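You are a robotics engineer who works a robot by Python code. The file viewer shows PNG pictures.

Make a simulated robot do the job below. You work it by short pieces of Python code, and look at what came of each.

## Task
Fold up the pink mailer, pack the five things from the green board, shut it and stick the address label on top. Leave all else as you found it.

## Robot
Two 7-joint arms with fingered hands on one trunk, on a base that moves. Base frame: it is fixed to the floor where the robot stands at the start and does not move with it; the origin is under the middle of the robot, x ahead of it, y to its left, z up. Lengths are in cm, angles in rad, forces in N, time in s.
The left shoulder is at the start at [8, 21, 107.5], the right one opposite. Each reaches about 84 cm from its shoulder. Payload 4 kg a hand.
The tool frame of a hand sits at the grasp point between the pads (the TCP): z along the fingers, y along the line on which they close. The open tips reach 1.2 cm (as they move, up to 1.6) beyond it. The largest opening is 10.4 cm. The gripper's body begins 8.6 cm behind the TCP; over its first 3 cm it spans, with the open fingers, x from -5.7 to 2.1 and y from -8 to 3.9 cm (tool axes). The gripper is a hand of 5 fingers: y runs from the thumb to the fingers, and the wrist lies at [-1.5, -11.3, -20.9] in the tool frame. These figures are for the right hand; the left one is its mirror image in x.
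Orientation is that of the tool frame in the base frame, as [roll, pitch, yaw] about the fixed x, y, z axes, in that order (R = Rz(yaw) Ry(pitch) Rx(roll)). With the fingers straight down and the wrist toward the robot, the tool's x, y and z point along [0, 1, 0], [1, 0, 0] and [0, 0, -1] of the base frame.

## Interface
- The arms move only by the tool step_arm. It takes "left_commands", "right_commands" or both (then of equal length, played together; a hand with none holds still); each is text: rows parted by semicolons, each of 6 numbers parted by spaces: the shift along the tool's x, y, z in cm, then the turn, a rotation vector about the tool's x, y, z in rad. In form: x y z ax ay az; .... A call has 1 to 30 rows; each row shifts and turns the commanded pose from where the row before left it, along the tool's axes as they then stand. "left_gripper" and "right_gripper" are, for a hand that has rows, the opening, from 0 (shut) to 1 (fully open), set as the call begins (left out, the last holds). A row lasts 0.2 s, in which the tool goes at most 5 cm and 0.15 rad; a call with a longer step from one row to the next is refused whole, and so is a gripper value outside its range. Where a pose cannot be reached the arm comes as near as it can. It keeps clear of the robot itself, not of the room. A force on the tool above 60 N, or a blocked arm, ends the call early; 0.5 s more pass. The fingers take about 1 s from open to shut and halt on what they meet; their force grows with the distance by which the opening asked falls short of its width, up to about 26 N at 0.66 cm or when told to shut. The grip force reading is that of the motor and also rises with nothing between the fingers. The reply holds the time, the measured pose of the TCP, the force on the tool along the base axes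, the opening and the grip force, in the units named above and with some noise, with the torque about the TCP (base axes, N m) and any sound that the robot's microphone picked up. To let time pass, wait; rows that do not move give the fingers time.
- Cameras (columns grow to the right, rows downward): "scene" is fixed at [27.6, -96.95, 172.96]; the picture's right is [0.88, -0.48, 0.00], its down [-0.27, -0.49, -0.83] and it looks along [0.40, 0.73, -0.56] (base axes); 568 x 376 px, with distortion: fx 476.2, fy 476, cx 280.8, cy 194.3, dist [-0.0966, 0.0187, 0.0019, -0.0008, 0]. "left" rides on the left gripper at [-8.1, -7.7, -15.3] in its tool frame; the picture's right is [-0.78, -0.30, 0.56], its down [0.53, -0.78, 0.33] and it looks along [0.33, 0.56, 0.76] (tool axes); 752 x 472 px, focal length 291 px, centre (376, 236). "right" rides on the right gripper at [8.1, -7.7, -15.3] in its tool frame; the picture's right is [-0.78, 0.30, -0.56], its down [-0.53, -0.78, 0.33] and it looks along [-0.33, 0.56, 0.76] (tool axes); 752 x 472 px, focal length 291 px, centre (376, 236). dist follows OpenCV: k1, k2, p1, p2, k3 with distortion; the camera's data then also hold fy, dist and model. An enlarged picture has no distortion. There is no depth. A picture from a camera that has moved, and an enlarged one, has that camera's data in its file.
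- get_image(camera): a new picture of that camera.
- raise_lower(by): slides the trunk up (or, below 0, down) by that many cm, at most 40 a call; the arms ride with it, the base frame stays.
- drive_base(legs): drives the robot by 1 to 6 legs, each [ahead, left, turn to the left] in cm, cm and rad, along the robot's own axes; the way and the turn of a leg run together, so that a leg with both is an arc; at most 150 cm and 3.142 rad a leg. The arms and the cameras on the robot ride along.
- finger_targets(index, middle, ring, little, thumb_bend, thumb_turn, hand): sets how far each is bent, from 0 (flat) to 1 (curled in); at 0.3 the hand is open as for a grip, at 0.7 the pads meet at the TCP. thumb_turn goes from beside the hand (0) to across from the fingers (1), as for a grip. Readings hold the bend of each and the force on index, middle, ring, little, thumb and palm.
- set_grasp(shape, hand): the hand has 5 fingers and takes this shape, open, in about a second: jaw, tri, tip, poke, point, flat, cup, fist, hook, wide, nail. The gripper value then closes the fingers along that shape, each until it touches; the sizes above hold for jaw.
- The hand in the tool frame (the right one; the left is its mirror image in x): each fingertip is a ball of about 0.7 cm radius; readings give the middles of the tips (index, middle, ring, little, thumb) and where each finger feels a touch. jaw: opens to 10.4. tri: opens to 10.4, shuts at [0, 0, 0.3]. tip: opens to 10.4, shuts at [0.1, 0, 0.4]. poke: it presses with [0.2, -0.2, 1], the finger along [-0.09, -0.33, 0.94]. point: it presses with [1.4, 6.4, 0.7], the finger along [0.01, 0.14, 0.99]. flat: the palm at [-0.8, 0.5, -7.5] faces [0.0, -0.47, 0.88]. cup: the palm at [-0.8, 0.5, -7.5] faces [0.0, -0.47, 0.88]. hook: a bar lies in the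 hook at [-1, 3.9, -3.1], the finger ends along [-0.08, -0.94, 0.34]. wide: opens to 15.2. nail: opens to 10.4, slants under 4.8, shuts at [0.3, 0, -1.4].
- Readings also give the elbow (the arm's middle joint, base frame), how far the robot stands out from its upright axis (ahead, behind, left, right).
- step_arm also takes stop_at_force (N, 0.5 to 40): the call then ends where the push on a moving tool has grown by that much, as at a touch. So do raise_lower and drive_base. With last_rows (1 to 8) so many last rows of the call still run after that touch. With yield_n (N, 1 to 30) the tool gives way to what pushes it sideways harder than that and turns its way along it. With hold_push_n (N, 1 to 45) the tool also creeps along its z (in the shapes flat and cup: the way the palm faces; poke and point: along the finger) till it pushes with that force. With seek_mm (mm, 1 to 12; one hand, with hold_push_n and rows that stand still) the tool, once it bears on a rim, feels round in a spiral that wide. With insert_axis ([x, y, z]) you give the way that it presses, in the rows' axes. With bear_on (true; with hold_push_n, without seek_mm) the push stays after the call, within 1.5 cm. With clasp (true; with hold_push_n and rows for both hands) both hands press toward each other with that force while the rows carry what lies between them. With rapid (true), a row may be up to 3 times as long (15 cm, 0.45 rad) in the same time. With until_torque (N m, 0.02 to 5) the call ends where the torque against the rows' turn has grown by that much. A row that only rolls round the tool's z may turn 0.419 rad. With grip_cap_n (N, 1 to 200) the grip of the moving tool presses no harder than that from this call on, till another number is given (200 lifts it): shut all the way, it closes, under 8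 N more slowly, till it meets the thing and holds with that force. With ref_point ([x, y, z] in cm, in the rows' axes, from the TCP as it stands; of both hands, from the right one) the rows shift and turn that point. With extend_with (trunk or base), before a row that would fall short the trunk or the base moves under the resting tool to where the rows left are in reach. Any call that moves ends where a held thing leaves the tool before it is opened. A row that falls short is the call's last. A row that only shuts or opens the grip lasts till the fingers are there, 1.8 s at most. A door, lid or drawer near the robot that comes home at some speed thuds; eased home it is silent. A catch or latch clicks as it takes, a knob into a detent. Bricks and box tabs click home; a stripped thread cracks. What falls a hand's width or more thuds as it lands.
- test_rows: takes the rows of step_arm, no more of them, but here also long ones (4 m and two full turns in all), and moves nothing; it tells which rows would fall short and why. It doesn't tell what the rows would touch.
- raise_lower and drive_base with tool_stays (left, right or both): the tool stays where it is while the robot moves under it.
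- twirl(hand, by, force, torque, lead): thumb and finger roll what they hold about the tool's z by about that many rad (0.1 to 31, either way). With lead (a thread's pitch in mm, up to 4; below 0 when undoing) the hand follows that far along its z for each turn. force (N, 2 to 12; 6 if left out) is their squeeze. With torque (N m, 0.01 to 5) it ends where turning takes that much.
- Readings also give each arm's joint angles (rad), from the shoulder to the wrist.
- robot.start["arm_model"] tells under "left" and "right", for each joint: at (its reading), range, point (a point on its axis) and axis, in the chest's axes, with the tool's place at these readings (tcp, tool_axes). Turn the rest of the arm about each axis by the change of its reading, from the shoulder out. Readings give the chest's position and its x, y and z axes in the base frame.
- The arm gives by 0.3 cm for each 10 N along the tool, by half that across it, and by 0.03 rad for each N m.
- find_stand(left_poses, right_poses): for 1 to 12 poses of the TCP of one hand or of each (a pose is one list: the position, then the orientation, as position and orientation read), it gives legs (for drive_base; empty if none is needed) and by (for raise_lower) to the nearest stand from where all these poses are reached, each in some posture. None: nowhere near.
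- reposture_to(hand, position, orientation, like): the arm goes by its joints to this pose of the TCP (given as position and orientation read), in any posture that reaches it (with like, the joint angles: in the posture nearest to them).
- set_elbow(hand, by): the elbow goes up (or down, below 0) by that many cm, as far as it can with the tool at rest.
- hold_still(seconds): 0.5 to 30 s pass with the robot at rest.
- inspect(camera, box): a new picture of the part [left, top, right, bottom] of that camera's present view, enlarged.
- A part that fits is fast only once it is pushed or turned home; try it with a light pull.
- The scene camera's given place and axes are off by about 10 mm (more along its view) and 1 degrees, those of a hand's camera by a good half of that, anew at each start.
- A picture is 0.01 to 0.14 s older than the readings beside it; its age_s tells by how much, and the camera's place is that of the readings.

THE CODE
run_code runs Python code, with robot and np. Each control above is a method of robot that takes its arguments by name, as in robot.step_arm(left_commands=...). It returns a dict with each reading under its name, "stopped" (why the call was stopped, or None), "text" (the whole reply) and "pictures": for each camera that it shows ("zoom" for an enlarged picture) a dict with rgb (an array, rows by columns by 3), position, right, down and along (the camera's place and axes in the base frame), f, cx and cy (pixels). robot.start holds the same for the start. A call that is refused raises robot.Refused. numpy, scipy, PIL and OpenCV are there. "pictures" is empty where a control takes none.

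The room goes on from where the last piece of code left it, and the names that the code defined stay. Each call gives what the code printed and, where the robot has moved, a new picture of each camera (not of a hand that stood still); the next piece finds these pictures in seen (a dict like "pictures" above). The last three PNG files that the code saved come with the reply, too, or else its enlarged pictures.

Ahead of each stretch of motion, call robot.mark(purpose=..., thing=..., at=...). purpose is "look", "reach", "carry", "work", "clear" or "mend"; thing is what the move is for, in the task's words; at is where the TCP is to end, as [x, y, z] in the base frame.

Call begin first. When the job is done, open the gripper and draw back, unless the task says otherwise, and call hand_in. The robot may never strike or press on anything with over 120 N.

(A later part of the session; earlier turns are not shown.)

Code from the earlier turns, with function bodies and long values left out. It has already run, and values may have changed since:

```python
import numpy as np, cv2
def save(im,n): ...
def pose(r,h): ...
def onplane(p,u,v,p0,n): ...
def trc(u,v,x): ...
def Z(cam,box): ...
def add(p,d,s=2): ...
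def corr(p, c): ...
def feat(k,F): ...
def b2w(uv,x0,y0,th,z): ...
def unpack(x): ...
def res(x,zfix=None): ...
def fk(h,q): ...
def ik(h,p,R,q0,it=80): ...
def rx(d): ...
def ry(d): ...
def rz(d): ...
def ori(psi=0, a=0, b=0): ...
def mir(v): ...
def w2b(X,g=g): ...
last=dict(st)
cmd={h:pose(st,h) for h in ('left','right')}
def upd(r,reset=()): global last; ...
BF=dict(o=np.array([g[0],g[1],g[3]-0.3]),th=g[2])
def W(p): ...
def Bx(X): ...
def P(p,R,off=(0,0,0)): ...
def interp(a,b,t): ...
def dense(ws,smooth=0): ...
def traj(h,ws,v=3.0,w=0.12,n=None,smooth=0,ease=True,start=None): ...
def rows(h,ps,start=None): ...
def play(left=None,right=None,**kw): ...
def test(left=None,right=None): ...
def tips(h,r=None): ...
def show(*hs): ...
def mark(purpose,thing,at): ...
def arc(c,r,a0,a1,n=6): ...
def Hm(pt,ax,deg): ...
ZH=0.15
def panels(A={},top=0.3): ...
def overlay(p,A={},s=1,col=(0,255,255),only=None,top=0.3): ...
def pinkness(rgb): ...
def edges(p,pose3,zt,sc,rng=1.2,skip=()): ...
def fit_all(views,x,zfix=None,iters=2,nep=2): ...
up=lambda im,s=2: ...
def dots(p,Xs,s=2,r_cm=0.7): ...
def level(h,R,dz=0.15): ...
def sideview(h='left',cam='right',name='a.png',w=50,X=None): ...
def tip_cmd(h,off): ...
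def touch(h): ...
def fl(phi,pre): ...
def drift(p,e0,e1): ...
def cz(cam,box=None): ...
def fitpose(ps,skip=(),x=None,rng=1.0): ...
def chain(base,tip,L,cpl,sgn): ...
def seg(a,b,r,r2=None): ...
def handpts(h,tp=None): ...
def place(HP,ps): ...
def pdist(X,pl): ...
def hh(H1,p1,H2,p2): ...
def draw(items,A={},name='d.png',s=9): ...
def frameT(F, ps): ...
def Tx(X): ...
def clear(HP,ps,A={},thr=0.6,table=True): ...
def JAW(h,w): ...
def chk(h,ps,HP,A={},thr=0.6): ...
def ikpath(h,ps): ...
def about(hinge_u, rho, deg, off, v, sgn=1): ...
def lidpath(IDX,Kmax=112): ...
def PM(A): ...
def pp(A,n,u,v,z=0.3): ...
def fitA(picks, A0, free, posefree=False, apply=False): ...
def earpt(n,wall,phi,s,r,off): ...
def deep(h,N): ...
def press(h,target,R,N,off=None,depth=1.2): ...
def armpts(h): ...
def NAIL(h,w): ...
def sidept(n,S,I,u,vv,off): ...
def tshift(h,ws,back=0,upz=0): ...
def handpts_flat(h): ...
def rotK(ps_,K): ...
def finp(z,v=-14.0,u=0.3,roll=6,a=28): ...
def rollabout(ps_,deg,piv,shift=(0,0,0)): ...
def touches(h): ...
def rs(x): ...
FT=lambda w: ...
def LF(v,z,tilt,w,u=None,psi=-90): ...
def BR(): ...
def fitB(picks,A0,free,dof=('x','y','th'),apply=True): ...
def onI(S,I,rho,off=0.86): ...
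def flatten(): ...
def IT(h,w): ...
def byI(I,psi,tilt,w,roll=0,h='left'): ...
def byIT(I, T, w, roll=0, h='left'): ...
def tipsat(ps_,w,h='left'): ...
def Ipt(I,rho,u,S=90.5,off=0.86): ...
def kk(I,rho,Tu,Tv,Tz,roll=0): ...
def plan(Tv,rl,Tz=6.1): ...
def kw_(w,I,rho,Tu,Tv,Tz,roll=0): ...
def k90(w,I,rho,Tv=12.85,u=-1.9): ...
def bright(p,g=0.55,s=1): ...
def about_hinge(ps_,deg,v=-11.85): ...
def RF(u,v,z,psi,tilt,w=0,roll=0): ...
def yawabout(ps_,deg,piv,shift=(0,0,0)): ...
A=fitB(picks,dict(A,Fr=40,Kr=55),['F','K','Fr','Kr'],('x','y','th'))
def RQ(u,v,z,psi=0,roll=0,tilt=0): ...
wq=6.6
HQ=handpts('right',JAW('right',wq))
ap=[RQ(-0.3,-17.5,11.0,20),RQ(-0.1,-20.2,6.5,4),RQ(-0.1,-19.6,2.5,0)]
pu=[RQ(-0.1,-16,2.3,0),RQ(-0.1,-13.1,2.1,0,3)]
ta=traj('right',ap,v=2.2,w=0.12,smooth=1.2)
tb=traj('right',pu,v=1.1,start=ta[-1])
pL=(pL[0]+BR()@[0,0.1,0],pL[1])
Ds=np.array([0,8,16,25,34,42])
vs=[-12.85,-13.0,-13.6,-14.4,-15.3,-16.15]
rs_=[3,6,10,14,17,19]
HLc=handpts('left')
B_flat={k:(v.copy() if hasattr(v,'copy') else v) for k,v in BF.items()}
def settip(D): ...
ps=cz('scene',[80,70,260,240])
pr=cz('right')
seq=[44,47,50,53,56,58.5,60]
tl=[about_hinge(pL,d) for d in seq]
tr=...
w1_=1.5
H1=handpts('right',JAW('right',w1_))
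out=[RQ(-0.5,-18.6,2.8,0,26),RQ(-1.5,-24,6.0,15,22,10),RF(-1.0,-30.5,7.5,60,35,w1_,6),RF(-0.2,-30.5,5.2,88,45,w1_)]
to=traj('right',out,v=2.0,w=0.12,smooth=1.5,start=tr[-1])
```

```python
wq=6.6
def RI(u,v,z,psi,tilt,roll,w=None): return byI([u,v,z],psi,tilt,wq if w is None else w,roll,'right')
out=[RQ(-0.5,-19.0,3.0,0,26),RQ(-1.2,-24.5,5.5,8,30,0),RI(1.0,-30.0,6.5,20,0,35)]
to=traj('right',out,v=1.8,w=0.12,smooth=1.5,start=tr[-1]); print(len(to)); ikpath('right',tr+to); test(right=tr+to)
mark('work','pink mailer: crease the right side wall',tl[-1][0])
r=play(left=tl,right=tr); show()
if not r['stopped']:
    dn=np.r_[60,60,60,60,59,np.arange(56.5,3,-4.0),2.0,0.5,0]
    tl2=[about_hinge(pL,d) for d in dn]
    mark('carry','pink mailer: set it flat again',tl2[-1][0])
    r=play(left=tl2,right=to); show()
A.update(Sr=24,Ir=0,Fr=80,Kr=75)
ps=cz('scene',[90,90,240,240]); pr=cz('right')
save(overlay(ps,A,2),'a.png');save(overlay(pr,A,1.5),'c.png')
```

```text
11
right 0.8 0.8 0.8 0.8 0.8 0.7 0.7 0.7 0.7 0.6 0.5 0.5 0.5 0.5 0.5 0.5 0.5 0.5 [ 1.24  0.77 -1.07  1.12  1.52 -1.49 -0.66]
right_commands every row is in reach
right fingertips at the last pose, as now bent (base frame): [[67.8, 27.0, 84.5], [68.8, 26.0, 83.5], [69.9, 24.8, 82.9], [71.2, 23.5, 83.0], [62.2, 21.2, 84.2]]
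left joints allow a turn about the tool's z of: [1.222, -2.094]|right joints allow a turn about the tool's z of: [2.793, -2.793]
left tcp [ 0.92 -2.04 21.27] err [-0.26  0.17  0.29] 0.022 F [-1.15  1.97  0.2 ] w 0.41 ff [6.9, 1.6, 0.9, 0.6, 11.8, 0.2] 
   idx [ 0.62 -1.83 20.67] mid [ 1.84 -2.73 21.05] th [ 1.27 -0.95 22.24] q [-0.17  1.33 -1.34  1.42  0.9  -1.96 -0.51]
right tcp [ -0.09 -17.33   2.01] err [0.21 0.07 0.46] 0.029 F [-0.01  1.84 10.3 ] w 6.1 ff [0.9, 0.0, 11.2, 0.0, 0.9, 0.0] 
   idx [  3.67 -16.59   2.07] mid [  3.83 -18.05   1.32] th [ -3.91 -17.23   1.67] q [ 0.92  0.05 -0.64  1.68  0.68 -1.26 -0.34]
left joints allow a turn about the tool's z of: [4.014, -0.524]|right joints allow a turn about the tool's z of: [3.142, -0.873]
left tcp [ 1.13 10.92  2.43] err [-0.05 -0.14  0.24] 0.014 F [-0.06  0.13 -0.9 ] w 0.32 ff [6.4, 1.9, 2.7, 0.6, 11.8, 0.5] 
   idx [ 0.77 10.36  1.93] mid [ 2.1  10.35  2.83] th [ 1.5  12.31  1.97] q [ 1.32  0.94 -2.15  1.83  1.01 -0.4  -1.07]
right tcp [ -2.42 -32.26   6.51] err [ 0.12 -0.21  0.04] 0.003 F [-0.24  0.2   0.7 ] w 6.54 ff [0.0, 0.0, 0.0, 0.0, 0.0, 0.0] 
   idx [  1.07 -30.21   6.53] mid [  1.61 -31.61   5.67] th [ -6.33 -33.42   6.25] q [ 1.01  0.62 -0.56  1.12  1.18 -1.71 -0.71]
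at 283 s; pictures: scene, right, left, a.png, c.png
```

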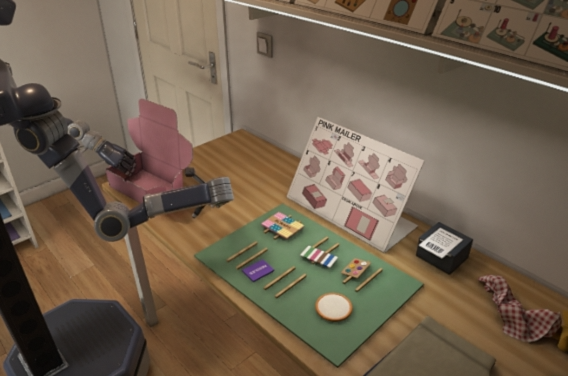

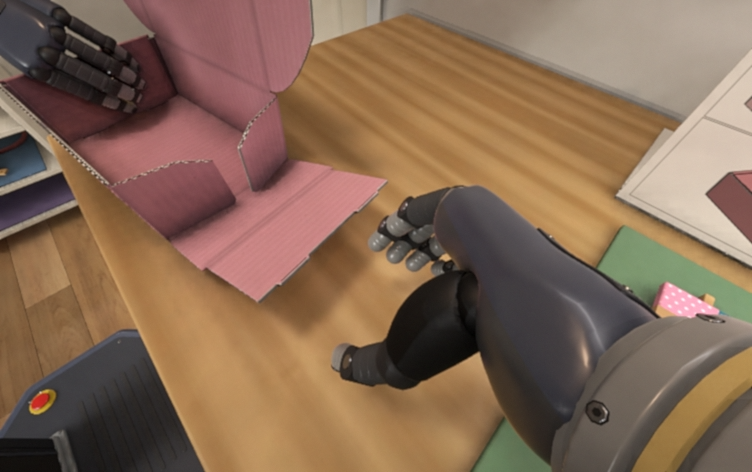

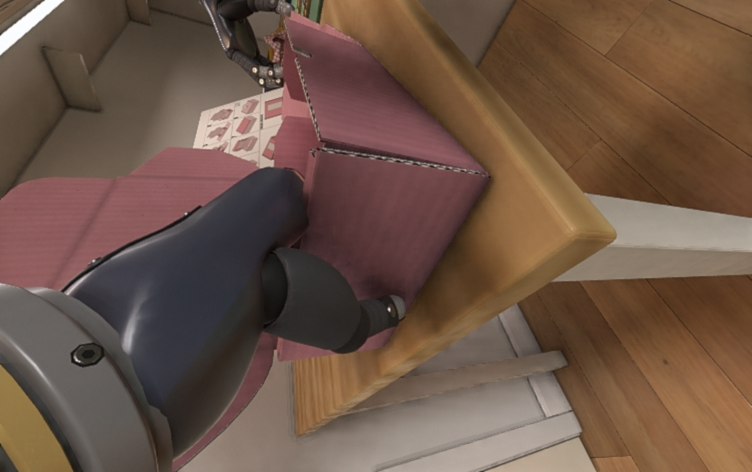

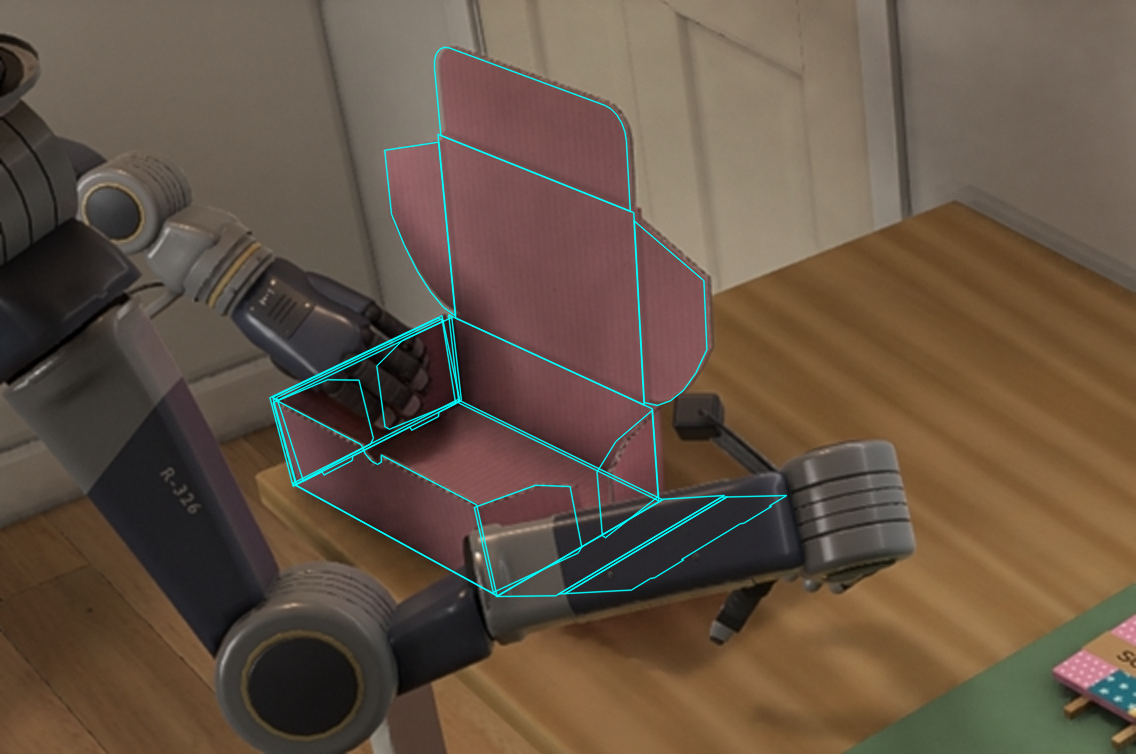

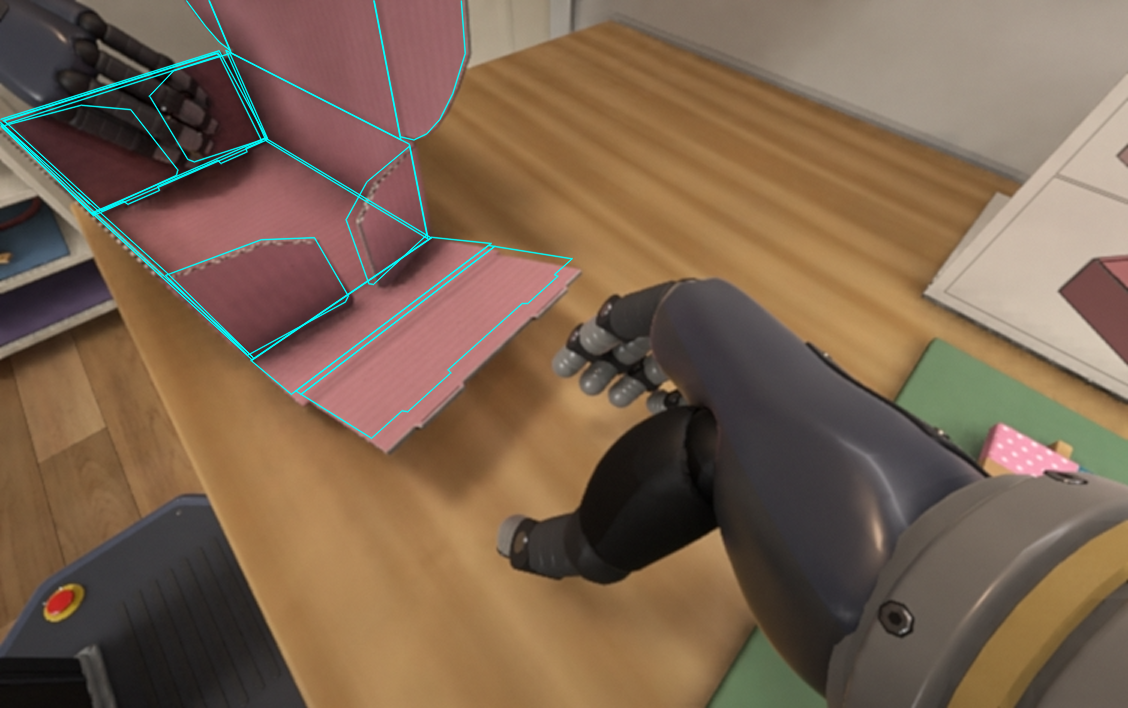

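```python
picks=[(pr,1.5,'Ir',-7.04,-27.59,386,452),(pr,1.5,'Ir',7.04,-27.59,581,270),(pr,1.5,'Sr',-7.72,-19.5,301,404),(pr,1.5,'Sr',-7.72,-11.85,252,356),(pr,1.5,'Sr',7.72,-11.85,431,238),(pr,1.5,'Kr',15.08,-11.55,413,143),(pr,1.5,'Kr',13.48,-18.66,358,221),(pr,1.5,'Fr',-13.48,-18.66,316,239),(pr,1.5,'Fr',-15.08,-11.55,165,278),
(ps,2,'Dl',27.11,17.44,385,151),(ps,2,'L',30.16,10.7,441,132),(ps,2,'Dr',27.11,-17.44,710,277),(ps,2,'Fl',-15.08,11.55,277,399),(ps,2,'Fr',-15.08,-11.55,475,507)]
A=fitB(picks,A,['F','K','Fr','Kr','Sr','Ir'],('x','y','th'))
HL10=handpts('left',JAW('left',10.2))
k=[P([0.6,10.6,2.6],ori(-90,0,22)),P([-0.6,9.9,2.2],ori(-90,-2,2))]
t=traj('left',k,v=1.0,w=0.11); chk('left',t+[P([-0.6,9.9,1.4],ori(-90,-2,2))],HL10,A,0.3)
mark('work','pink mailer: hold the base down',k[-1][0]-[0,0,0.8])
r=play(left=[cmd['left']]+t,left_gripper=0.98,grip_cap_n=200)
if not r['stopped']: press('left',[-0.6,9.9,1.35],ori(-90,-2,2),22)
print(touches('left'))
pr=cz('right'); save(overlay(pr,A,1.5),'c.png')
```

```text
{'F': 88.9, 'K': 84.9, 'Fr': 79.3, 'Kr': 69.9, 'Sr': 19.1, 'Ir': 3.5} {'x': 0.1, 'y': 0.02, 'th': 0.04} res [0.09 0.27 0.12 0.3  0.14 0.15 0.01 0.08 0.21 0.27 0.03 0.23 0.36 0.07]
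0 {'Rl-palm': 0.0, 'Il-palm': 0.0}
7 {'B-midtip': -0.2, 'B-idxtip': -0.2, 'B-ringtip': 0.3, 'Sl-th': 0.2, 'Rl-th': 0.2, 'tab-midtip': 0.1, 'tab-idxtip': 0.0}
left joints allow a turn about the tool's z of: [2.793, -3.316]
STOP: stopped in row 4 (left hand): the force on the tool changed by as much as was asked; the commanded pose now lies on the row's line, as far along as the tool got
left joints allow a turn about the tool's z of: [2.793, -3.316]|stopped in row 4 (left hand): the force on the tool changed by as much as was asked; the commanded pose now lies on the row's line, as far along as the tool got
left joints allow a turn about the tool's z of: [2.793, -3.316]
left tcp [-0.55  9.79  1.18] err [0. 0. 0.] 0.000 F [-0.21  4.29 19.8 ] w 9.43 ff [0.3, 19.5, 0.0, 0.0, 0.1, 0.0] 
   idx [-1.12  4.09  0.96] mid [0.6  4.1  1.11] th [-0.55 15.75  0.94] q [ 1.02  0.89 -1.8   1.63  1.32 -0.92 -0.87]
[None, array([0.1 , 3.88, 0.3 ]), None, None, None]
at 293 s; pictures: scene, left, c.png
```

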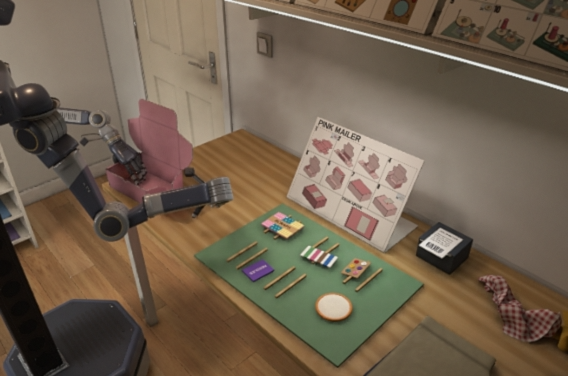

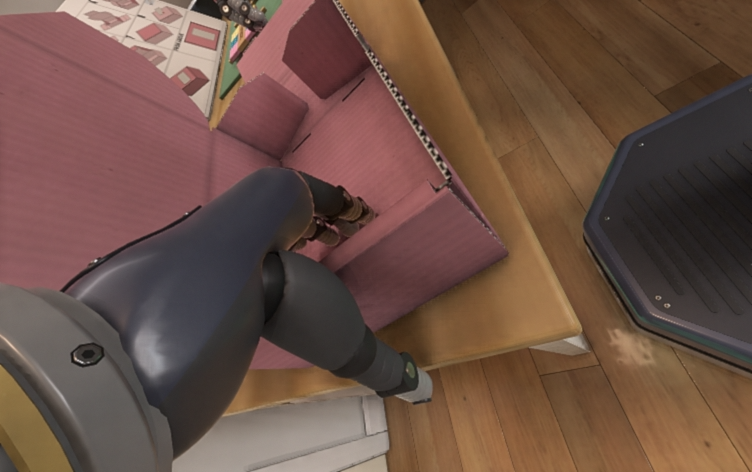

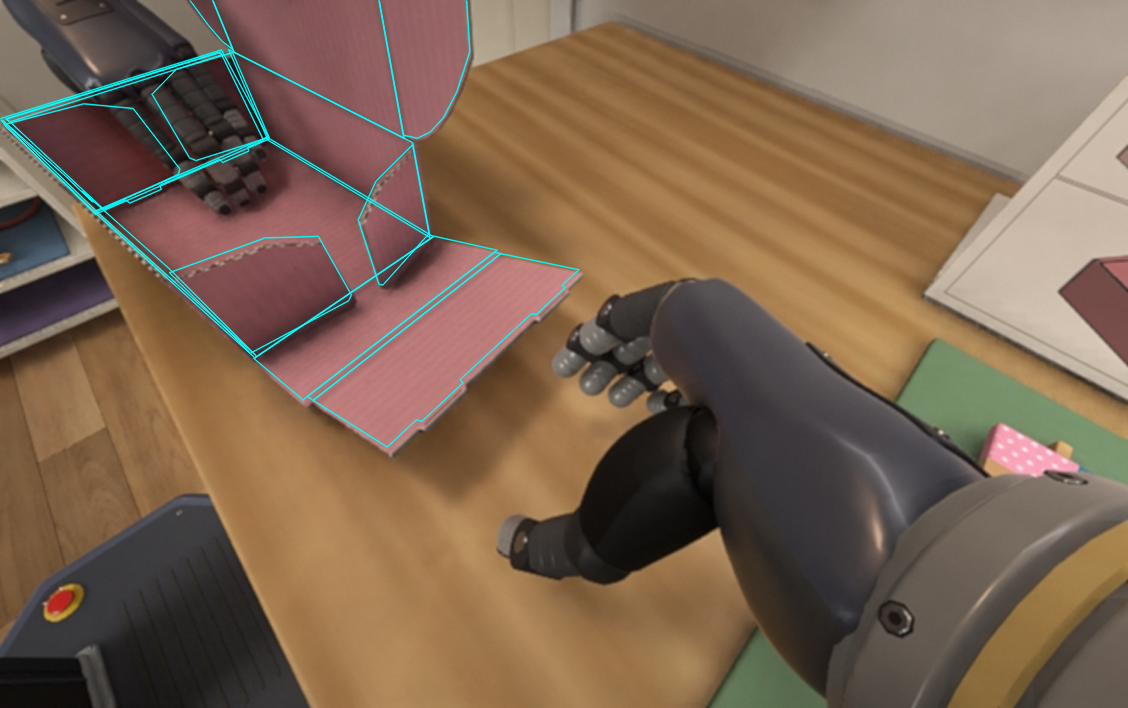

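```python
A['F']=86
def IptR(I,rho,u,S=90.5,off=0.86): return sidept('r',S,I,u,20.2+rho,off)
def RIp(S,I,rho,u,psi,tilt,roll,w=None): return RI(*IptR(I,rho,u,S),psi,tilt,roll,w)
cmd['right']=pose(last,'right')
ka=[RI(0.3,-28.2,3.8,20,0,35),RI(0.2,-26.3,3.7,20,0,35)]
kb=[RI(0.1,-24.6,4.6,21,1,35),RIp(38,4,4.4,0,25,5,35)]
kc=[RIp(55,4,4.5,-0.2,32,12,30),RIp(72,5,4.6,-0.6,42,22,22),RIp(90,8,4.6,-1.1,52,30,14)]
kd=[RIp(91,30,4.6,-1.4,62,36,8),RIp(91,55,4.5,-1.7,72,39,4),RIp(91,80,4.5,-1.9,81,39,1),RIp(91,98,4.4,-1.9,88,37,0)]
for p_,(S,I) in zip(ka+kb+kc+kd,((19,3),(19,3),(27,3),(38,4),(55,4),(72,5),(90,8),(90,30),(90,55),(90,80),(90,98))):
    print(S,I,tipsat(p_,wq,'right')[[0,4]].ravel(),clear(HQ,p_,dict(A,Sr=S,Ir=I,Fr=90,Kr=90),0.4),hh(HQ,p_,HL10,pose(last,'left'))[0])
ta=traj('right',ka,v=1.4,smooth=0.8); tb=traj('right',kb,v=0.5,start=ta[-1],ease=False,smooth=0.5); tc=traj('right',kc,v=1.5,w=0.11,start=tb[-1],smooth=0.5); td=traj('right',kd,v=0.8,w=0.1,start=tc[-1],smooth=0.4)
print(len(ta),len(tb),len(tc),len(td)); ikpath('right',ta+tb+tc+td); test(right=ta+tb+tc+td)
mark('work','pink mailer: right side wall up',tc[-1][0])
r=play(right=ta)
if not r['stopped']: r=play(right=tb,stop_at_force=5)
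show(); print(touches('right'))
pl=cz('left',[170,0,420,157]); pr=cz('right'); save(overlay(pl,dict(A,Sr=42,Fr=85,Kr=80),1.5),'b.png'); save(overlay(pr,dict(A,Sr=42,Fr=85,Kr=80),1.5),'c.png')
```

```text
19 3 [  0.3  -28.2    3.8   -7.11 -31.48   3.54] {} 30.3
19 3 [  0.2  -26.3    3.7   -7.21 -29.58   3.44] {'Ir-idx': -0.3, 'Ir-idxtip': -0.3} 28.4
27 3 [  0.1  -24.6    4.6   -7.29 -27.94   4.22] {'Ir-idx': -0.7, 'Ir-idxtip': 0.2} 26.7
38 4 [ -0.   -22.26   7.61  -7.25 -25.8    6.77] {'Ir-idx': -0.8, 'Ir-idxtip': -0.8, 'Ir-mid': 0.1} 24.7
55 4 [ -0.2  -19.67  10.42  -7.07 -23.65   8.75] {'Ir-idx': -0.6, 'Ir-idxtip': -0.5} 22.5
72 5 [ -0.6  -16.27  12.39  -6.57 -20.91   9.44] {'Ir-idx': -0.1, 'Ir-idxtip': -0.1} 19.8
90 8 [ -1.1  -12.01  13.17  -5.74 -17.34   9.19] {'Ir-idxtip': -0.0} 16.2
90 30 [ -1.4   -9.89  12.86  -4.55 -15.7    8.15] {'Ir-midtip': 0.3, 'Ir-idxtip': -0.2} 14.2
90 55 [ -1.7   -8.13  11.64  -3.43 -14.25   6.6 ] {'Ir-midtip': -0.0, 'Ir-idxtip': -0.2} 12.1
90 80 [ -1.9   -6.95   9.88  -2.39 -13.3    4.86] {'Ir-midtip': -0.2, 'Ir-idxtip': -0.1, 'Ir-ringtip': 0.3} 10.3
90 98 [ -1.9   -6.7    8.41  -1.53 -13.24   3.62] {'Ir-midtip': -0.1, 'Ir-idxtip': -0.1, 'Ir-ringtip': 0.2} 9.5
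5 11 9 11
right 0.4 0.5 0.5 0.5 0.6 0.6 0.6 0.6 0.6 0.6 0.6 0.6 0.6 0.5 0.5 0.5 0.5 0.5 0.5 0.5 0.5 0.5 0.4 0.4 0.4 0.4 0.4 0.4 0.5 0.5 0.5 0.5 0.5 0.5 0.5 0.4 [ 0.88  0.64 -1.15  1.1   1.87 -1.56 -1.72]
right_commands every row is in reach
right fingertips at the last pose, as now bent (base frame): [[56.6, 47.4, 86.4], [58.2, 48.0, 86.5], [59.7, 48.4, 86.8], [61.4, 48.2, 87.8], [59.4, 41.5, 81.6]]
right joints allow a turn about the tool's z of: [1.92, -1.047]
right joints allow a turn about the tool's z of: [3.665, -1.396]
left tcp [-0.65  9.76  1.32] err [-0.15 -0.03  1.13] 0.007 F [-2.06  9.57 22.7 ] w 9.59 ff [0.0, 23.2, 0.0, 0.0, 0.1, 0.1] 
   idx [-1.25  4.06  1.11] mid [0.48 4.01 1.1 ] th [-0.62 15.72  1.07] q [ 1.03  0.89 -1.8   1.64  1.33 -0.92 -0.88]
right tcp [ -3.32 -24.69   7.27] err [ 0.12 -0.26 -0.02] 0.004 F [ 0.85 -1.64 -0.7 ] w 6.72 ff [2.0, 0.0, 0.0, 0.1, 0.0, 0.0] 
   idx [  0.04 -22.49   7.49] mid [  0.72 -23.88   6.7 ] th [ -7.17 -25.98   6.75] q [ 1.    0.43 -0.57  1.38  1.16 -1.7  -0.64]
[array([  0.65, -22.44,   9.17]), None, None, None, None]
at 299 s; pictures: scene, right, b.png, c.png
```

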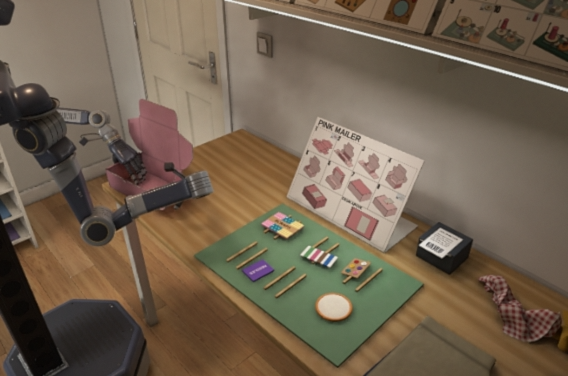

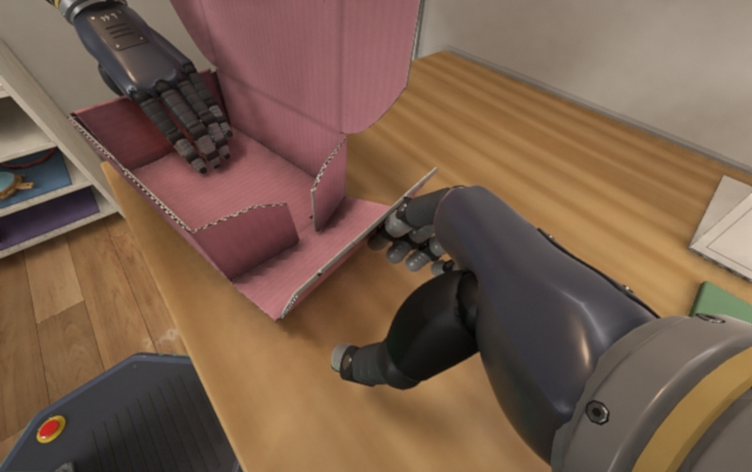

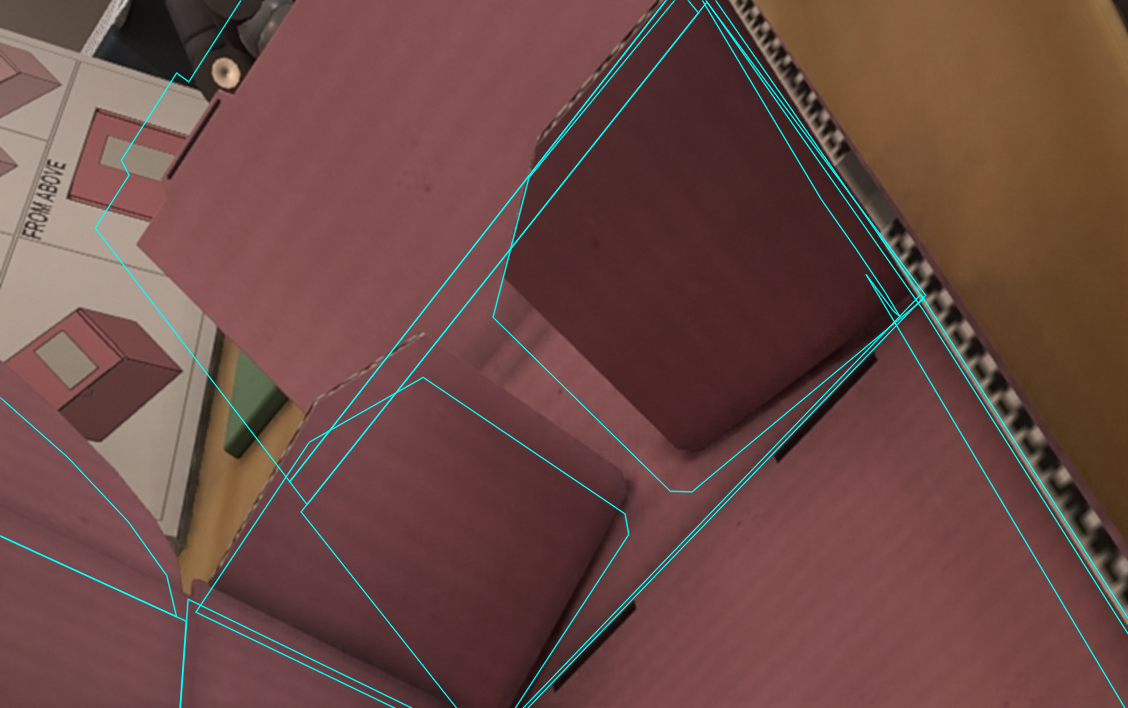

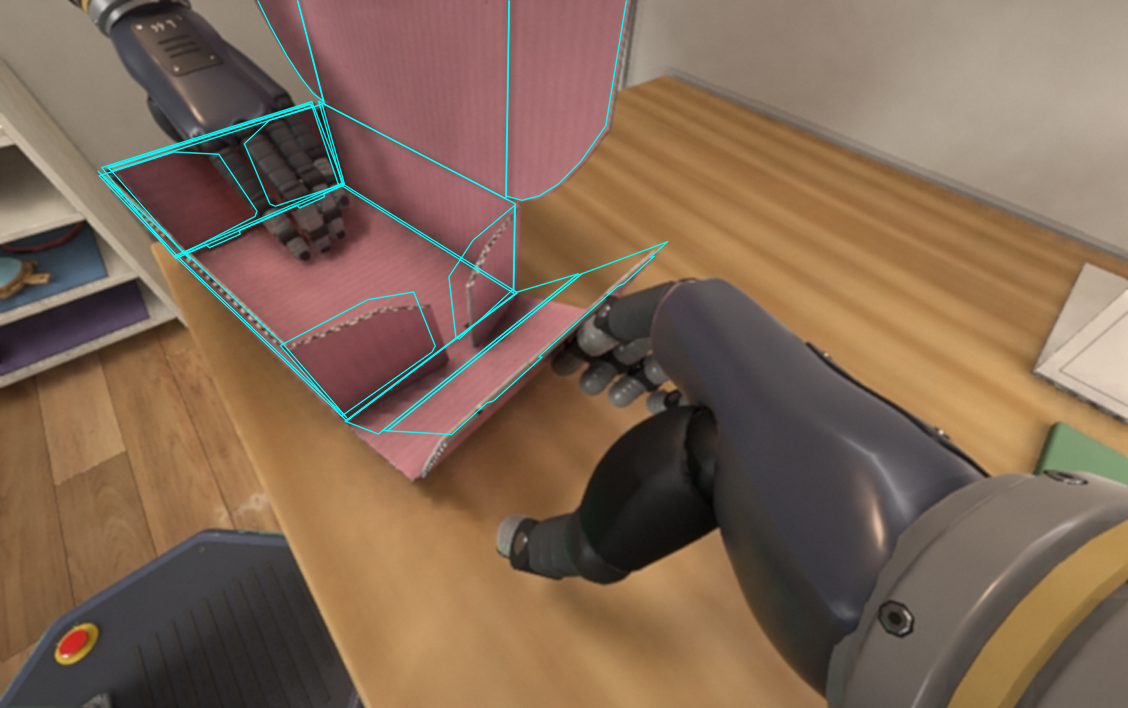

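```python
picks=[(pr,1.5,'Ir',-7.04,-27.59,424,474),(pr,1.5,'Ir',7.04,-27.59,654,252),(pr,1.5,'Sr',-7.72,-19.5,415,480),(pr,1.5,'Sr',-7.72,-11.85,347,423),(pr,1.5,'Sr',7.72,-11.85,518,293),(pr,1.5,'Kr',15.08,-11.55,519,205),(pr,1.5,'Kr',13.48,-18.66,469,290),(pr,1.5,'Fr',-13.48,-18.66,432,307),(pr,1.5,'Fr',-15.08,-11.55,282,349),(pr,1.5,'Sr',7.72,-19.5,586,311),
(pl,1.5,'Ir',7.04,-27.59,137,244),(pl,1.5,'Kr',13.48,-18.66,424,334),(pl,1.5,'Kr',14.74,-16.18,312,402),(pl,1.5,'Kr',15.08,-11.55,197,590),(pl,1.5,'Fr',-13.48,-18.66,505,280),(pl,1.5,'Fr',-8.1,-18.6,692,450),(pl,1.5,'Kr',8.1,-18.6,626,482)]
A=fitB(picks,dict(A,Sr=17,Ir=47),['F','K','Fr','Kr','Sr','Ir'],('x','y','th'))
def Tpt(S,r,off=0.96):
    t=np.radians(S); return np.array([-(11.85+r*np.cos(t)+off*np.sin(t)),ZH+r*np.sin(t)-off*np.cos(t)])
def kR(S,I,rho,Iu,T,roll,w=None):
    w=wq if w is None else w
    Ip=IptR(I,rho,Iu,S); a,b=IT('right',w); d=np.linalg.norm(a-b); q=d*d-(T[0]-Ip[1])**2-(T[1]-Ip[2])**2
    Tu=Iu-np.sqrt(max(q,0.36)) if q>0.36 else Iu+0.55
    ps_,x=byIT(Ip,[Tu,T[0],T[1]],w,roll,'right'); return ps_,x
S0=A['Sr']
spec=[(S0,65,4.6,0.2,(-25.5,4.6),33),(S0,90,4.6,0.3,(-23.4,3.4),30),(S0,112,4.6,0.3,(-21.6,2.4),27),(S0,128,4.6,0.3,(-20.5,1.9),25),(S0+1,133,4.6,0.3,(-20.15,1.9),25),
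 (25,129,4.6,0.2,Tpt(25,7.6,1.0),24),(35,122,4.6,0.1,Tpt(35,6.9,1.05),22),(48,111,4.6,-0.1,Tpt(48,6.0,1.05),18),(62,99,4.6,-0.6,Tpt(62,5.1,1.0),12),(76,90,4.5,-1.2,Tpt(76,4.5),6),(90,86,4.4,-1.6,Tpt(90,4.2),1)]
KS=[]
for S,I,rho,Iu,T,rl in spec:
    p_,x=kR(S,I,rho,Iu,T,rl); KS.append(p_); print(round(S),I,x,tipsat(p_,wq,'right')[[0,4]].ravel(),clear(HQ,p_,dict(A,Sr=S,Ir=I,Fr=85,Kr=85),0.25))
t1=traj('right',KS[:5],v=0.9,w=0.1,smooth=0.3); t2=traj('right',KS[5:8],v=0.5,w=0.08,start=t1[-1],smooth=0.3); t3=traj('right',KS[8:],v=0.9,w=0.1,start=t2[-1],smooth=0.3)
print(len(t1),len(t2),len(t3)); ikpath('right',t1+t2+t3); test(right=t1+t2+t3)
```

```text
{'F': 88.5, 'K': 85.0, 'Fr': 74.9, 'Kr': 69.0, 'Sr': 23.0, 'Ir': 41.2} {'x': -0.24, 'y': -0.25, 'th': -0.49} res [1.   0.28 0.53 0.39 0.33 0.35 0.02 0.32 0.03 0.46 0.04 0.21 0.17 0.15 0.06 0.06 0.16]
23 65 [59.36 30.38] [  0.2  -20.31   8.29  -4.83 -25.5    4.6 ] {'Ir-idxtip': -0.0}
23 90 [74.69 42.4 ] [  0.3  -18.15   8.36  -3.39 -23.4    3.4 ] {'Ir-midtip': -0.0, 'Ir-idxtip': -0.0}
23 112 [77.24 44.8 ] [  0.3  -16.38   7.69  -2.95 -21.6    2.4 ] {'Ir-midtip': -0.4, 'Ir-idxtip': -0.0, 'Ir-ringtip': -0.3}
23 128 [68.09 40.25] [  0.3  -15.32   6.82  -3.54 -20.5    1.9 ] {'Ir-midtip': -0.4, 'Ir-idxtip': -0.0, 'Ir-ringtip': -0.3}
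24 133 [64.82 37.56] [  0.3  -14.93   6.55  -3.82 -20.15   1.9 ] {'Ir-midtip': -0.5, 'Ir-idxtip': -0.0, 'Ir-ringtip': -0.4}
25 129 [48.45 35.08] [  0.2  -15.03   6.87  -5.21 -19.16   2.46] {'Sr-thtip': -0.1, 'Rr-thtip': -0.1, 'Ir-midtip': -0.2, 'Ir-idxtip': -0.0, 'Ir-ringtip': 0.0}
35 122 [46.56 36.16] [  0.1  -14.15   7.82  -5.3  -18.1    3.25] {'Sr-thtip': -0.2, 'Rr-thtip': -0.2, 'Ir-thtip': 0.2, 'Ir-midtip': -0.2, 'Ir-idxtip': -0.0, 'Ir-ringtip': 0.0}
48 111 [46.31 40.03] [ -0.1  -12.82   8.97  -5.16 -16.65   3.91] {'Sr-th': -0.1, 'Sr-thtip': -0.1, 'Rr-th': -0.1, 'Rr-thtip': -0.1, 'Ir-midtip': -0.1, 'Ir-idxtip': -0.0, 'Ir-ringtip': 0.2}
62 99 [49.75 45.32] [ -0.6  -11.12   9.87  -4.77 -15.13   4.18] {'Sr-thtip': 0.0, 'Ir-midtip': -0.0, 'Ir-idxtip': -0.0}
76 90 [55.99 46.31] [ -1.2   -9.18  10.1   -4.37 -13.87   4.28] {'Sr-thtip': -0.0, 'Ir-midtip': 0.0, 'Ir-idxtip': -0.0}
90 86 [61.85 39.94] [ -1.6   -7.04   9.48  -4.11 -12.81   4.35] {'Fr-thtip': -0.0, 'Sr-thtip': -0.0, 'Ir-midtip': -0.0, 'Ir-idxtip': -0.0}
14 11 7
right 0.4 0.4 0.5 0.5 0.4 0.4 0.3 0.3 0.2 0.2 0.2 0.3 0.4 0.4 0.5 0.5 0.5 0.5 0.5 0.5 0.4 0.4 0.5 0.5 0.5 0.5 0.5 0.4 0.4 0.4 0.4 0.4 [ 0.77  0.07 -0.41  1.52  1.37 -1.59 -1.54]
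right_commands every row is in reach
right fingertips at the last pose, as now bent (base frame): [[56.8, 47.0, 87.4], [58.4, 46.6, 87.5], [60.0, 46.3, 87.8], [61.4, 45.4, 88.7], [56.6, 40.6, 82.3]]
at 299 s; pictures: scene
```

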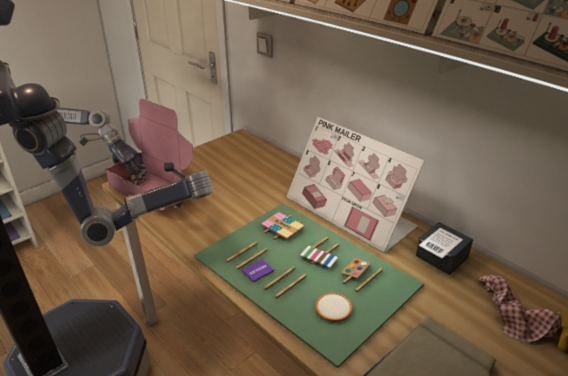

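```python
import inspect as _ins
print(A, BF)
print(spec)
print(len(t1),len(t2),len(t3))
ps=robot.get_image(camera='scene')['pictures']['scene']
pr=robot.get_image(camera='right')['pictures']['right']
pl=robot.get_image(camera='left')['pictures']['left']
from PIL import Image
Image.fromarray(ps['rgb']).resize((1136,752)).save('/tmp/s.png')
Image.fromarray(pr['rgb']).save('/tmp/r.png')
Image.fromarray(pl['rgb']).save('/tmp/l.png')
```

```text
{'K': np.float64(84.97520662775443), 'L': np.float64(-1.118133675541266), 'Dl': np.float64(0.6255712578846124), 'Kl': 90, 'F': np.float64(88.48725888439364), 'Fl': 90, 'Sl': 89, 'Il': 180, 'Kr': np.float64(69.00315979243335), 'Fr': np.float64(74.94493964427392), 'Dr': np.float64(-0.9829699791591223), 'Sr': np.float64(23.01503610439691), 'Ir': np.float64(41.22032064008933)} {'o': array([55.54, 54.12, 77.98]), 'th': np.float64(0.3755727628928888), 'roll': 0, 'pitch': 0.0}
[(np.float64(23.01503610439691), 65, 4.6, 0.2, (-25.5, 4.6), 33), (np.float64(23.01503610439691), 90, 4.6, 0.3, (-23.4, 3.4), 30), (np.float64(23.01503610439691), 112, 4.6, 0.3, (-21.6, 2.4), 27), (np.float64(23.01503610439691), 128, 4.6, 0.3, (-20.5, 1.9), 25), (np.float64(24.01503610439691), 133, 4.6, 0.3, (-20.15, 1.9), 25), (25, 129, 4.6, 0.2, array([-19.16,   2.46]), 24), (35, 122, 4.6, 0.1, array([-18.1 ,   3.25]), 22), (48, 111, 4.6, -0.1, array([-16.65,   3.91]), 18), (62, 99, 4.6, -0.6, array([-15.13,   4.18]), 12), (76, 90, 4.5, -1.2, array([-13.87,   4.28]), 6), (90, 86, 4.4, -1.6, array([-12.81,   4.35]), 1)]
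14 11 7
at 299 s; pictures: s.png, r.png, l.png
```

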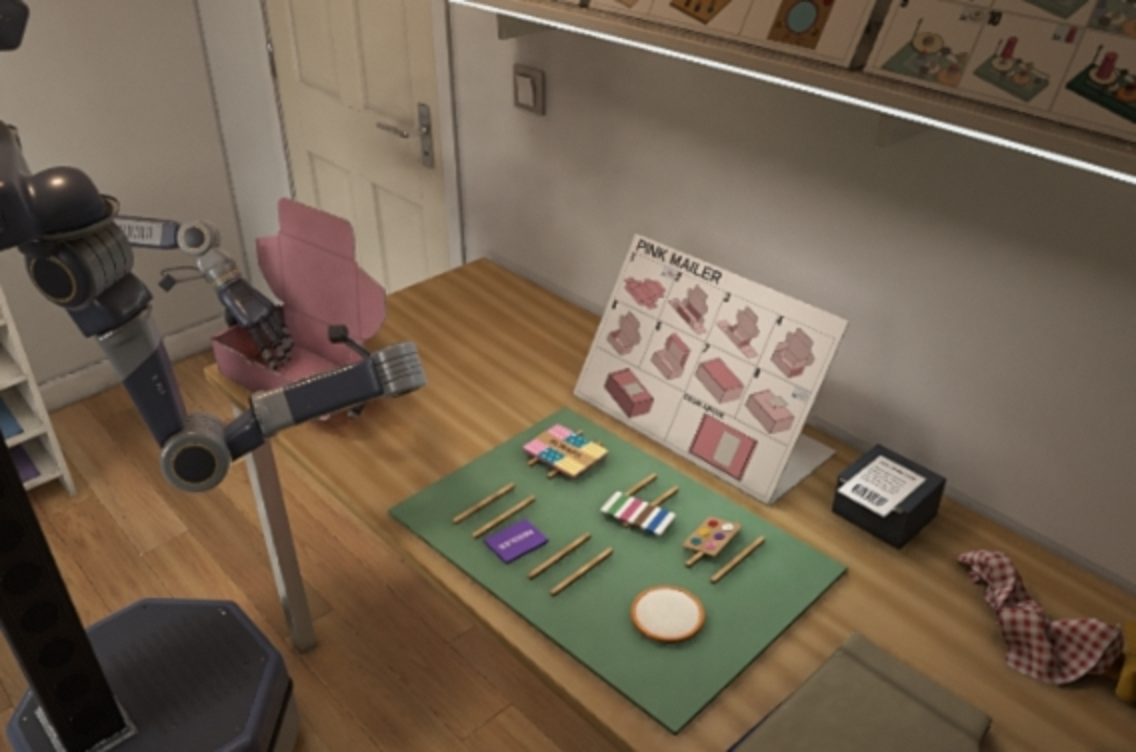

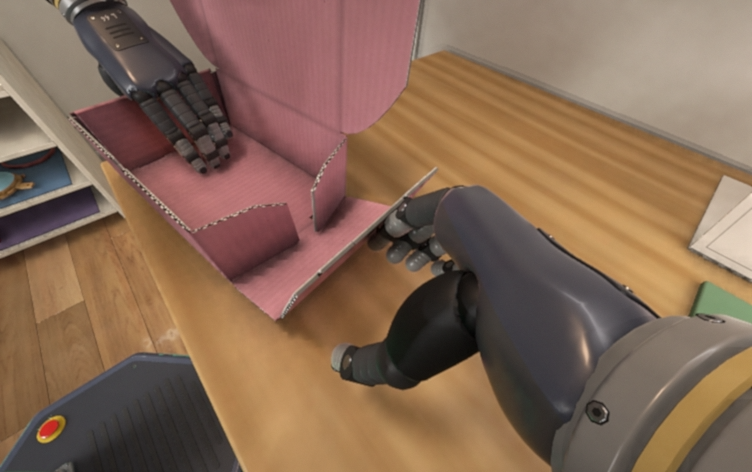

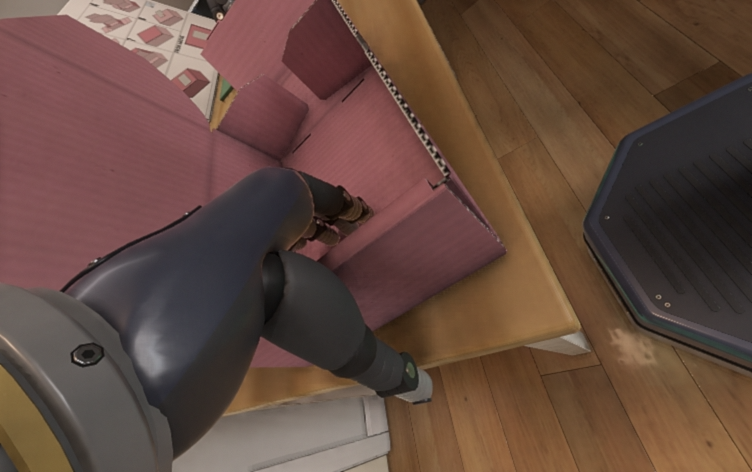

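```python
pr=cz('right'); 
Image.fromarray(overlay(pr,A,2,only=None)[200:760,300:1100]).save('/tmp/r.png')
for s_,k in zip(spec,KS):
    ps_=k[0] if isinstance(k[0],tuple) else k
    print([round(float(x),1) if np.isscalar(x) else np.round(x,1) for x in s_], np.round(Bx(ps_[0]),1))
for s_ in spec:
    ps_,x=kR(*s_); print(np.round(x,1), np.round(tipsat(ps_,wq,'right'),1).tolist())
show('left'); show('right')
```

```text
[23.0, 65.0, 4.6, 0.2, array([-25.5,   4.6]), 33.0] [ -2.  -23.2   6.5]
[23.0, 90.0, 4.6, 0.3, array([-23.4,   3.4]), 30.0] [ -1.2 -21.1   6. ]
[23.0, 112.0, 4.6, 0.3, array([-21.6,   2.4]), 27.0] [ -1.  -19.3   5.1]
[23.0, 128.0, 4.6, 0.3, array([-20.5,   1.9]), 25.0] [ -1.3 -18.2   4.5]
[24.0, 133.0, 4.6, 0.3, array([-20.2,   1.9]), 25.0] [ -1.5 -17.9   4.3]
[25.0, 129.0, 4.6, 0.2, array([-19.2,   2.5]), 24.0] [ -2.3 -17.5   4.8]
[35.0, 122.0, 4.6, 0.1, array([-18.1,   3.2]), 22.0] [ -2.4 -16.5   5.7]
[48.0, 111.0, 4.6, -0.1, array([-16.6,   3.9]), 18.0] [ -2.5 -15.1   6.6]
[62.0, 99.0, 4.6, -0.6, array([-15.1,   4.2]), 12.0] [ -2.6 -13.5   7.2]
[76.0, 90.0, 4.5, -1.2, array([-13.9,   4.3]), 6.0] [ -2.6 -11.9   7.4]
[90.0, 86.0, 4.4, -1.6, array([-12.8,   4.4]), 1.0] [ -2.7 -10.2   7.2]
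[59.4 30.4] [[0.2, -20.3, 8.3], [1.4, -21.0, 7.3], [2.7, -21.9, 6.8], [4.1, -23.5, 7.0], [-4.8, -25.5, 4.6]]
[74.7 42.4] [[0.3, -18.1, 8.4], [1.7, -18.5, 7.5], [3.2, -19.1, 7.0], [4.8, -20.5, 7.2], [-3.4, -23.4, 3.4]]
[77.2 44.8] [[0.3, -16.4, 7.7], [1.8, -16.7, 6.9], [3.3, -17.3, 6.5], [4.9, -18.6, 6.7], [-3.0, -21.6, 2.4]]
[68.1 40.2] [[0.3, -15.3, 6.8], [1.7, -15.9, 6.1], [3.2, -16.7, 5.7], [4.6, -18.1, 6.1], [-3.5, -20.5, 1.9]]
[64.8 37.6] [[0.3, -14.9, 6.6], [1.7, -15.6, 5.8], [3.1, -16.4, 5.5], [4.5, -17.9, 5.9], [-3.8, -20.1, 1.9]]
[48.4 35.1] [[0.2, -15.0, 6.9], [1.4, -16.0, 6.2], [2.5, -17.3, 5.8], [3.5, -19.1, 6.3], [-5.2, -19.2, 2.5]]
[46.6 36.2] [[0.1, -14.1, 7.8], [1.3, -15.2, 7.2], [2.4, -16.5, 6.9], [3.2, -18.3, 7.4], [-5.3, -18.1, 3.2]]
[46.3 40. ] [[-0.1, -12.8, 9.0], [1.1, -13.9, 8.4], [2.2, -15.2, 8.3], [2.9, -17.1, 8.9], [-5.2, -16.6, 3.9]]
[49.8 45.3] [[-0.6, -11.1, 9.9], [0.7, -12.2, 9.5], [1.8, -13.4, 9.5], [2.6, -15.3, 10.2], [-4.8, -15.1, 4.2]]
[56.  46.3] [[-1.2, -9.2, 10.1], [0.2, -10.1, 9.9], [1.5, -11.2, 10.1], [2.3, -12.9, 11.0], [-4.4, -13.9, 4.3]]
[61.9 39.9] [[-1.6, -7.0, 9.5], [-0.1, -7.8, 9.4], [1.3, -8.8, 9.8], [2.3, -10.2, 10.9], [-4.1, -12.8, 4.3]]
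left tcp [-0.49 10.01  1.32] err [-0.15 -0.03  1.13] 0.007 F [-2.15  9.55 22.7 ] w 9.59 ff [0.0, 23.2, 0.0, 0.0, 0.1, 0.1] 
   idx [-1.04  4.3   1.11] mid [0.69 4.27 1.1 ] th [-0.51 15.96  1.07] q [ 1.03  0.89 -1.8   1.64  1.33 -0.92 -0.88]
right tcp [ -2.87 -24.46   7.27] err [ 0.12 -0.26 -0.02] 0.004 F [ 0.86 -1.63 -0.7 ] w 6.72 ff [2.0, 0.0, 0.0, 0.1, 0.0, 0.0] 
   idx [  0.47 -22.24   7.49] mid [  1.16 -23.62   6.7 ] th [ -6.71 -25.79   6.75] q [ 1.    0.43 -0.57  1.38  1.16 -1.7  -0.64]
at 299 s; pictures: r.png
```

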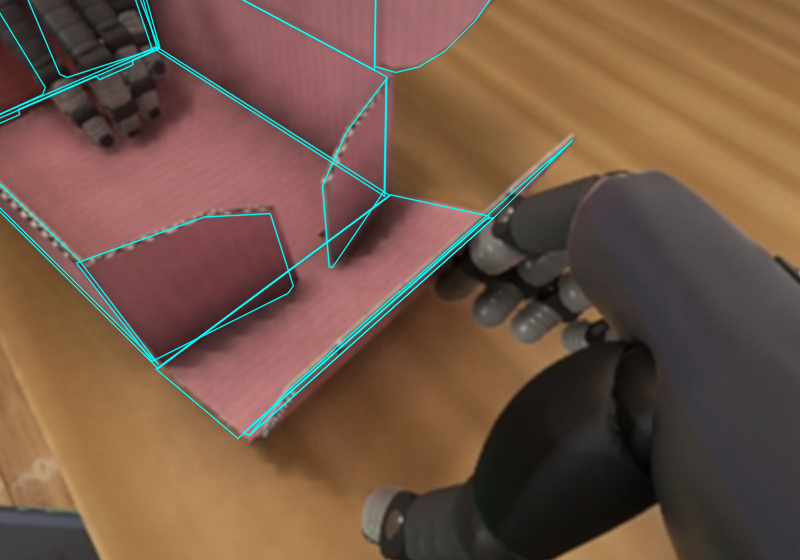

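```python
S0=22.
ks=[(S0,65,4.6,0.2,38,28,33),(S0,90,4.6,0.3,48,36,30),(S0,112,4.6,0.3,54,39,27),(S0,128,4.6,0.3,57,39,25),(S0+1,133,4.6,0.3,57,38,25)]
HPq=handpts('right',JAW('right',wq))
K1=[]
for S_,I_,rho,u_,psi,tilt,roll in ks:
    ps_=byI(IptR(I_,rho,u_,S_),psi,tilt,wq,roll,'right'); K1.append(ps_)
    Aa=dict(A,Sr=S_,Ir=I_)
    print(np.round(tipsat(ps_,wq,'right'),1).tolist(), clear(HPq,ps_,Aa,0.7))
t1=traj('right',K1,v=1.3,w=0.1,smooth=2)
print(len(t1)); test(right=t1)
```

```text
[[0.2, -20.4, 8.1], [1.1, -21.5, 7.2], [2.0, -22.9, 6.6], [2.8, -24.8, 6.9], [-6.4, -23.7, 4.7]] {'Ir-idx': 0.6, 'Ir-idxtip': -0.0}
[[0.3, -18.3, 8.2], [1.4, -19.2, 7.4], [2.5, -20.5, 6.9], [3.4, -22.3, 7.1], [-5.5, -22.0, 3.9]] {'Ir-midtip': 0.5, 'Ir-idxtip': -0.0}
[[0.3, -16.5, 7.6], [1.5, -17.4, 6.8], [2.8, -18.5, 6.4], [3.8, -20.3, 6.7], [-4.8, -20.6, 2.9]] {'Rr-thtip': 0.7, 'Ir-midtip': 0.0, 'Ir-idxtip': -0.0, 'Ir-ringtip': 0.6}
[[0.3, -15.4, 6.8], [1.6, -16.2, 6.0], [2.9, -17.3, 5.7], [4.0, -19.0, 6.1], [-4.5, -19.9, 2.0]] {'Sr-thtip': 0.4, 'Rr-thtip': 0.5, 'Ir-midtip': -0.3, 'Ir-idxtip': -0.0, 'Ir-ringtip': -0.0}
[[0.3, -15.0, 6.5], [1.6, -15.9, 5.7], [2.9, -16.9, 5.4], [4.1, -18.6, 5.8], [-4.5, -19.6, 1.8]] {'Kr-idxtip': 0.7, 'Sr-thtip': 0.4, 'Rr-thtip': 0.4, 'Ir-midtip': -0.4, 'Ir-idxtip': -0.0, 'Ir-ringtip': -0.3}
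9
right_commands every row is in reach
right fingertips at the last pose, as now bent (base frame): [[61.4, 40.2, 84.4], [63.0, 39.8, 83.8], [64.5, 39.4, 83.4], [66.1, 38.3, 83.7], [58.7, 34.1, 79.8]]
at 299 s; pictures: scene
```

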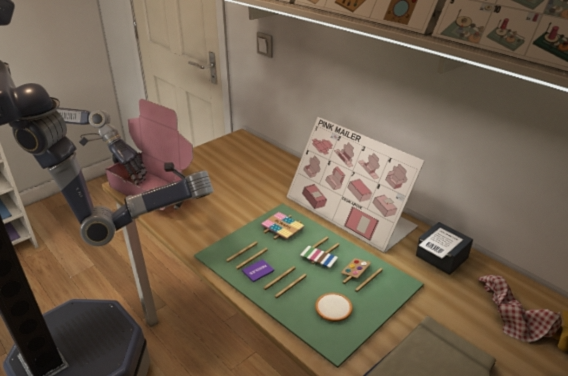

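```python
ks=[(S0,65,4.6,0.2,38,28,33),(S0,90,4.6,0.3,48,36,29),(S0,112,4.6,0.3,54,39,25),(S0,126,4.6,0.3,56,39,22),(S0+1,132,4.6,0.3,56,38,21)]
K1=[byI(IptR(I_,rho,u_,S_),psi,tilt,wq,roll,'right') for S_,I_,rho,u_,psi,tilt,roll in ks]
t1=traj('right',K1,v=1.0,w=0.08,smooth=2)
mark('work','right inner wall of the mailer',t1[-1][0])
r=play(right=t1); show(); print(touches('right'))
pr=cz('right'); pl=cz('left',[200,0,480,176])
Image.fromarray(overlay(pr,dict(A,Sr=23,Ir=132),2)[100:760,200:1200]).save('/tmp/r.png')
Image.fromarray(pl['rgb']).save('/tmp/l.png')
```

```text
right joints allow a turn about the tool's z of: [3.84, -1.745]
left tcp [-0.39  9.85  1.11] err [-0.05 -0.18  0.92] 0.012 F [ 0.69  2.31 21.  ] w 9.66 ff [0.5, 20.8, 0.0, 0.0, 0.1, 0.1] 
   idx [-1.    4.09  0.84] mid [0.89 3.68 1.  ] th [-0.45 15.8   0.81] q [ 1.03  0.89 -1.8   1.63  1.33 -0.91 -0.88]
right tcp [ -1.69 -18.14   4.67] err [ 0.09 -0.34  0.35] 0.012 F [ 0.04 -4.53  5.6 ] w 6.73 ff [0.5, 6.2, 0.1, 0.0, 0.0, 0.0] 
   idx [  0.41 -15.32   6.92] mid [  1.7  -16.47   6.42] th [ -4.24 -20.01   2.06] q [ 0.94  0.3  -0.52  1.19  1.47 -1.64 -1.33]
[array([  0.43, -14.45,   6.7 ]), array([  1.36, -15.77,   5.87]), None, None, None]
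at 302 s; pictures: scene, right, r.png, l.png
```

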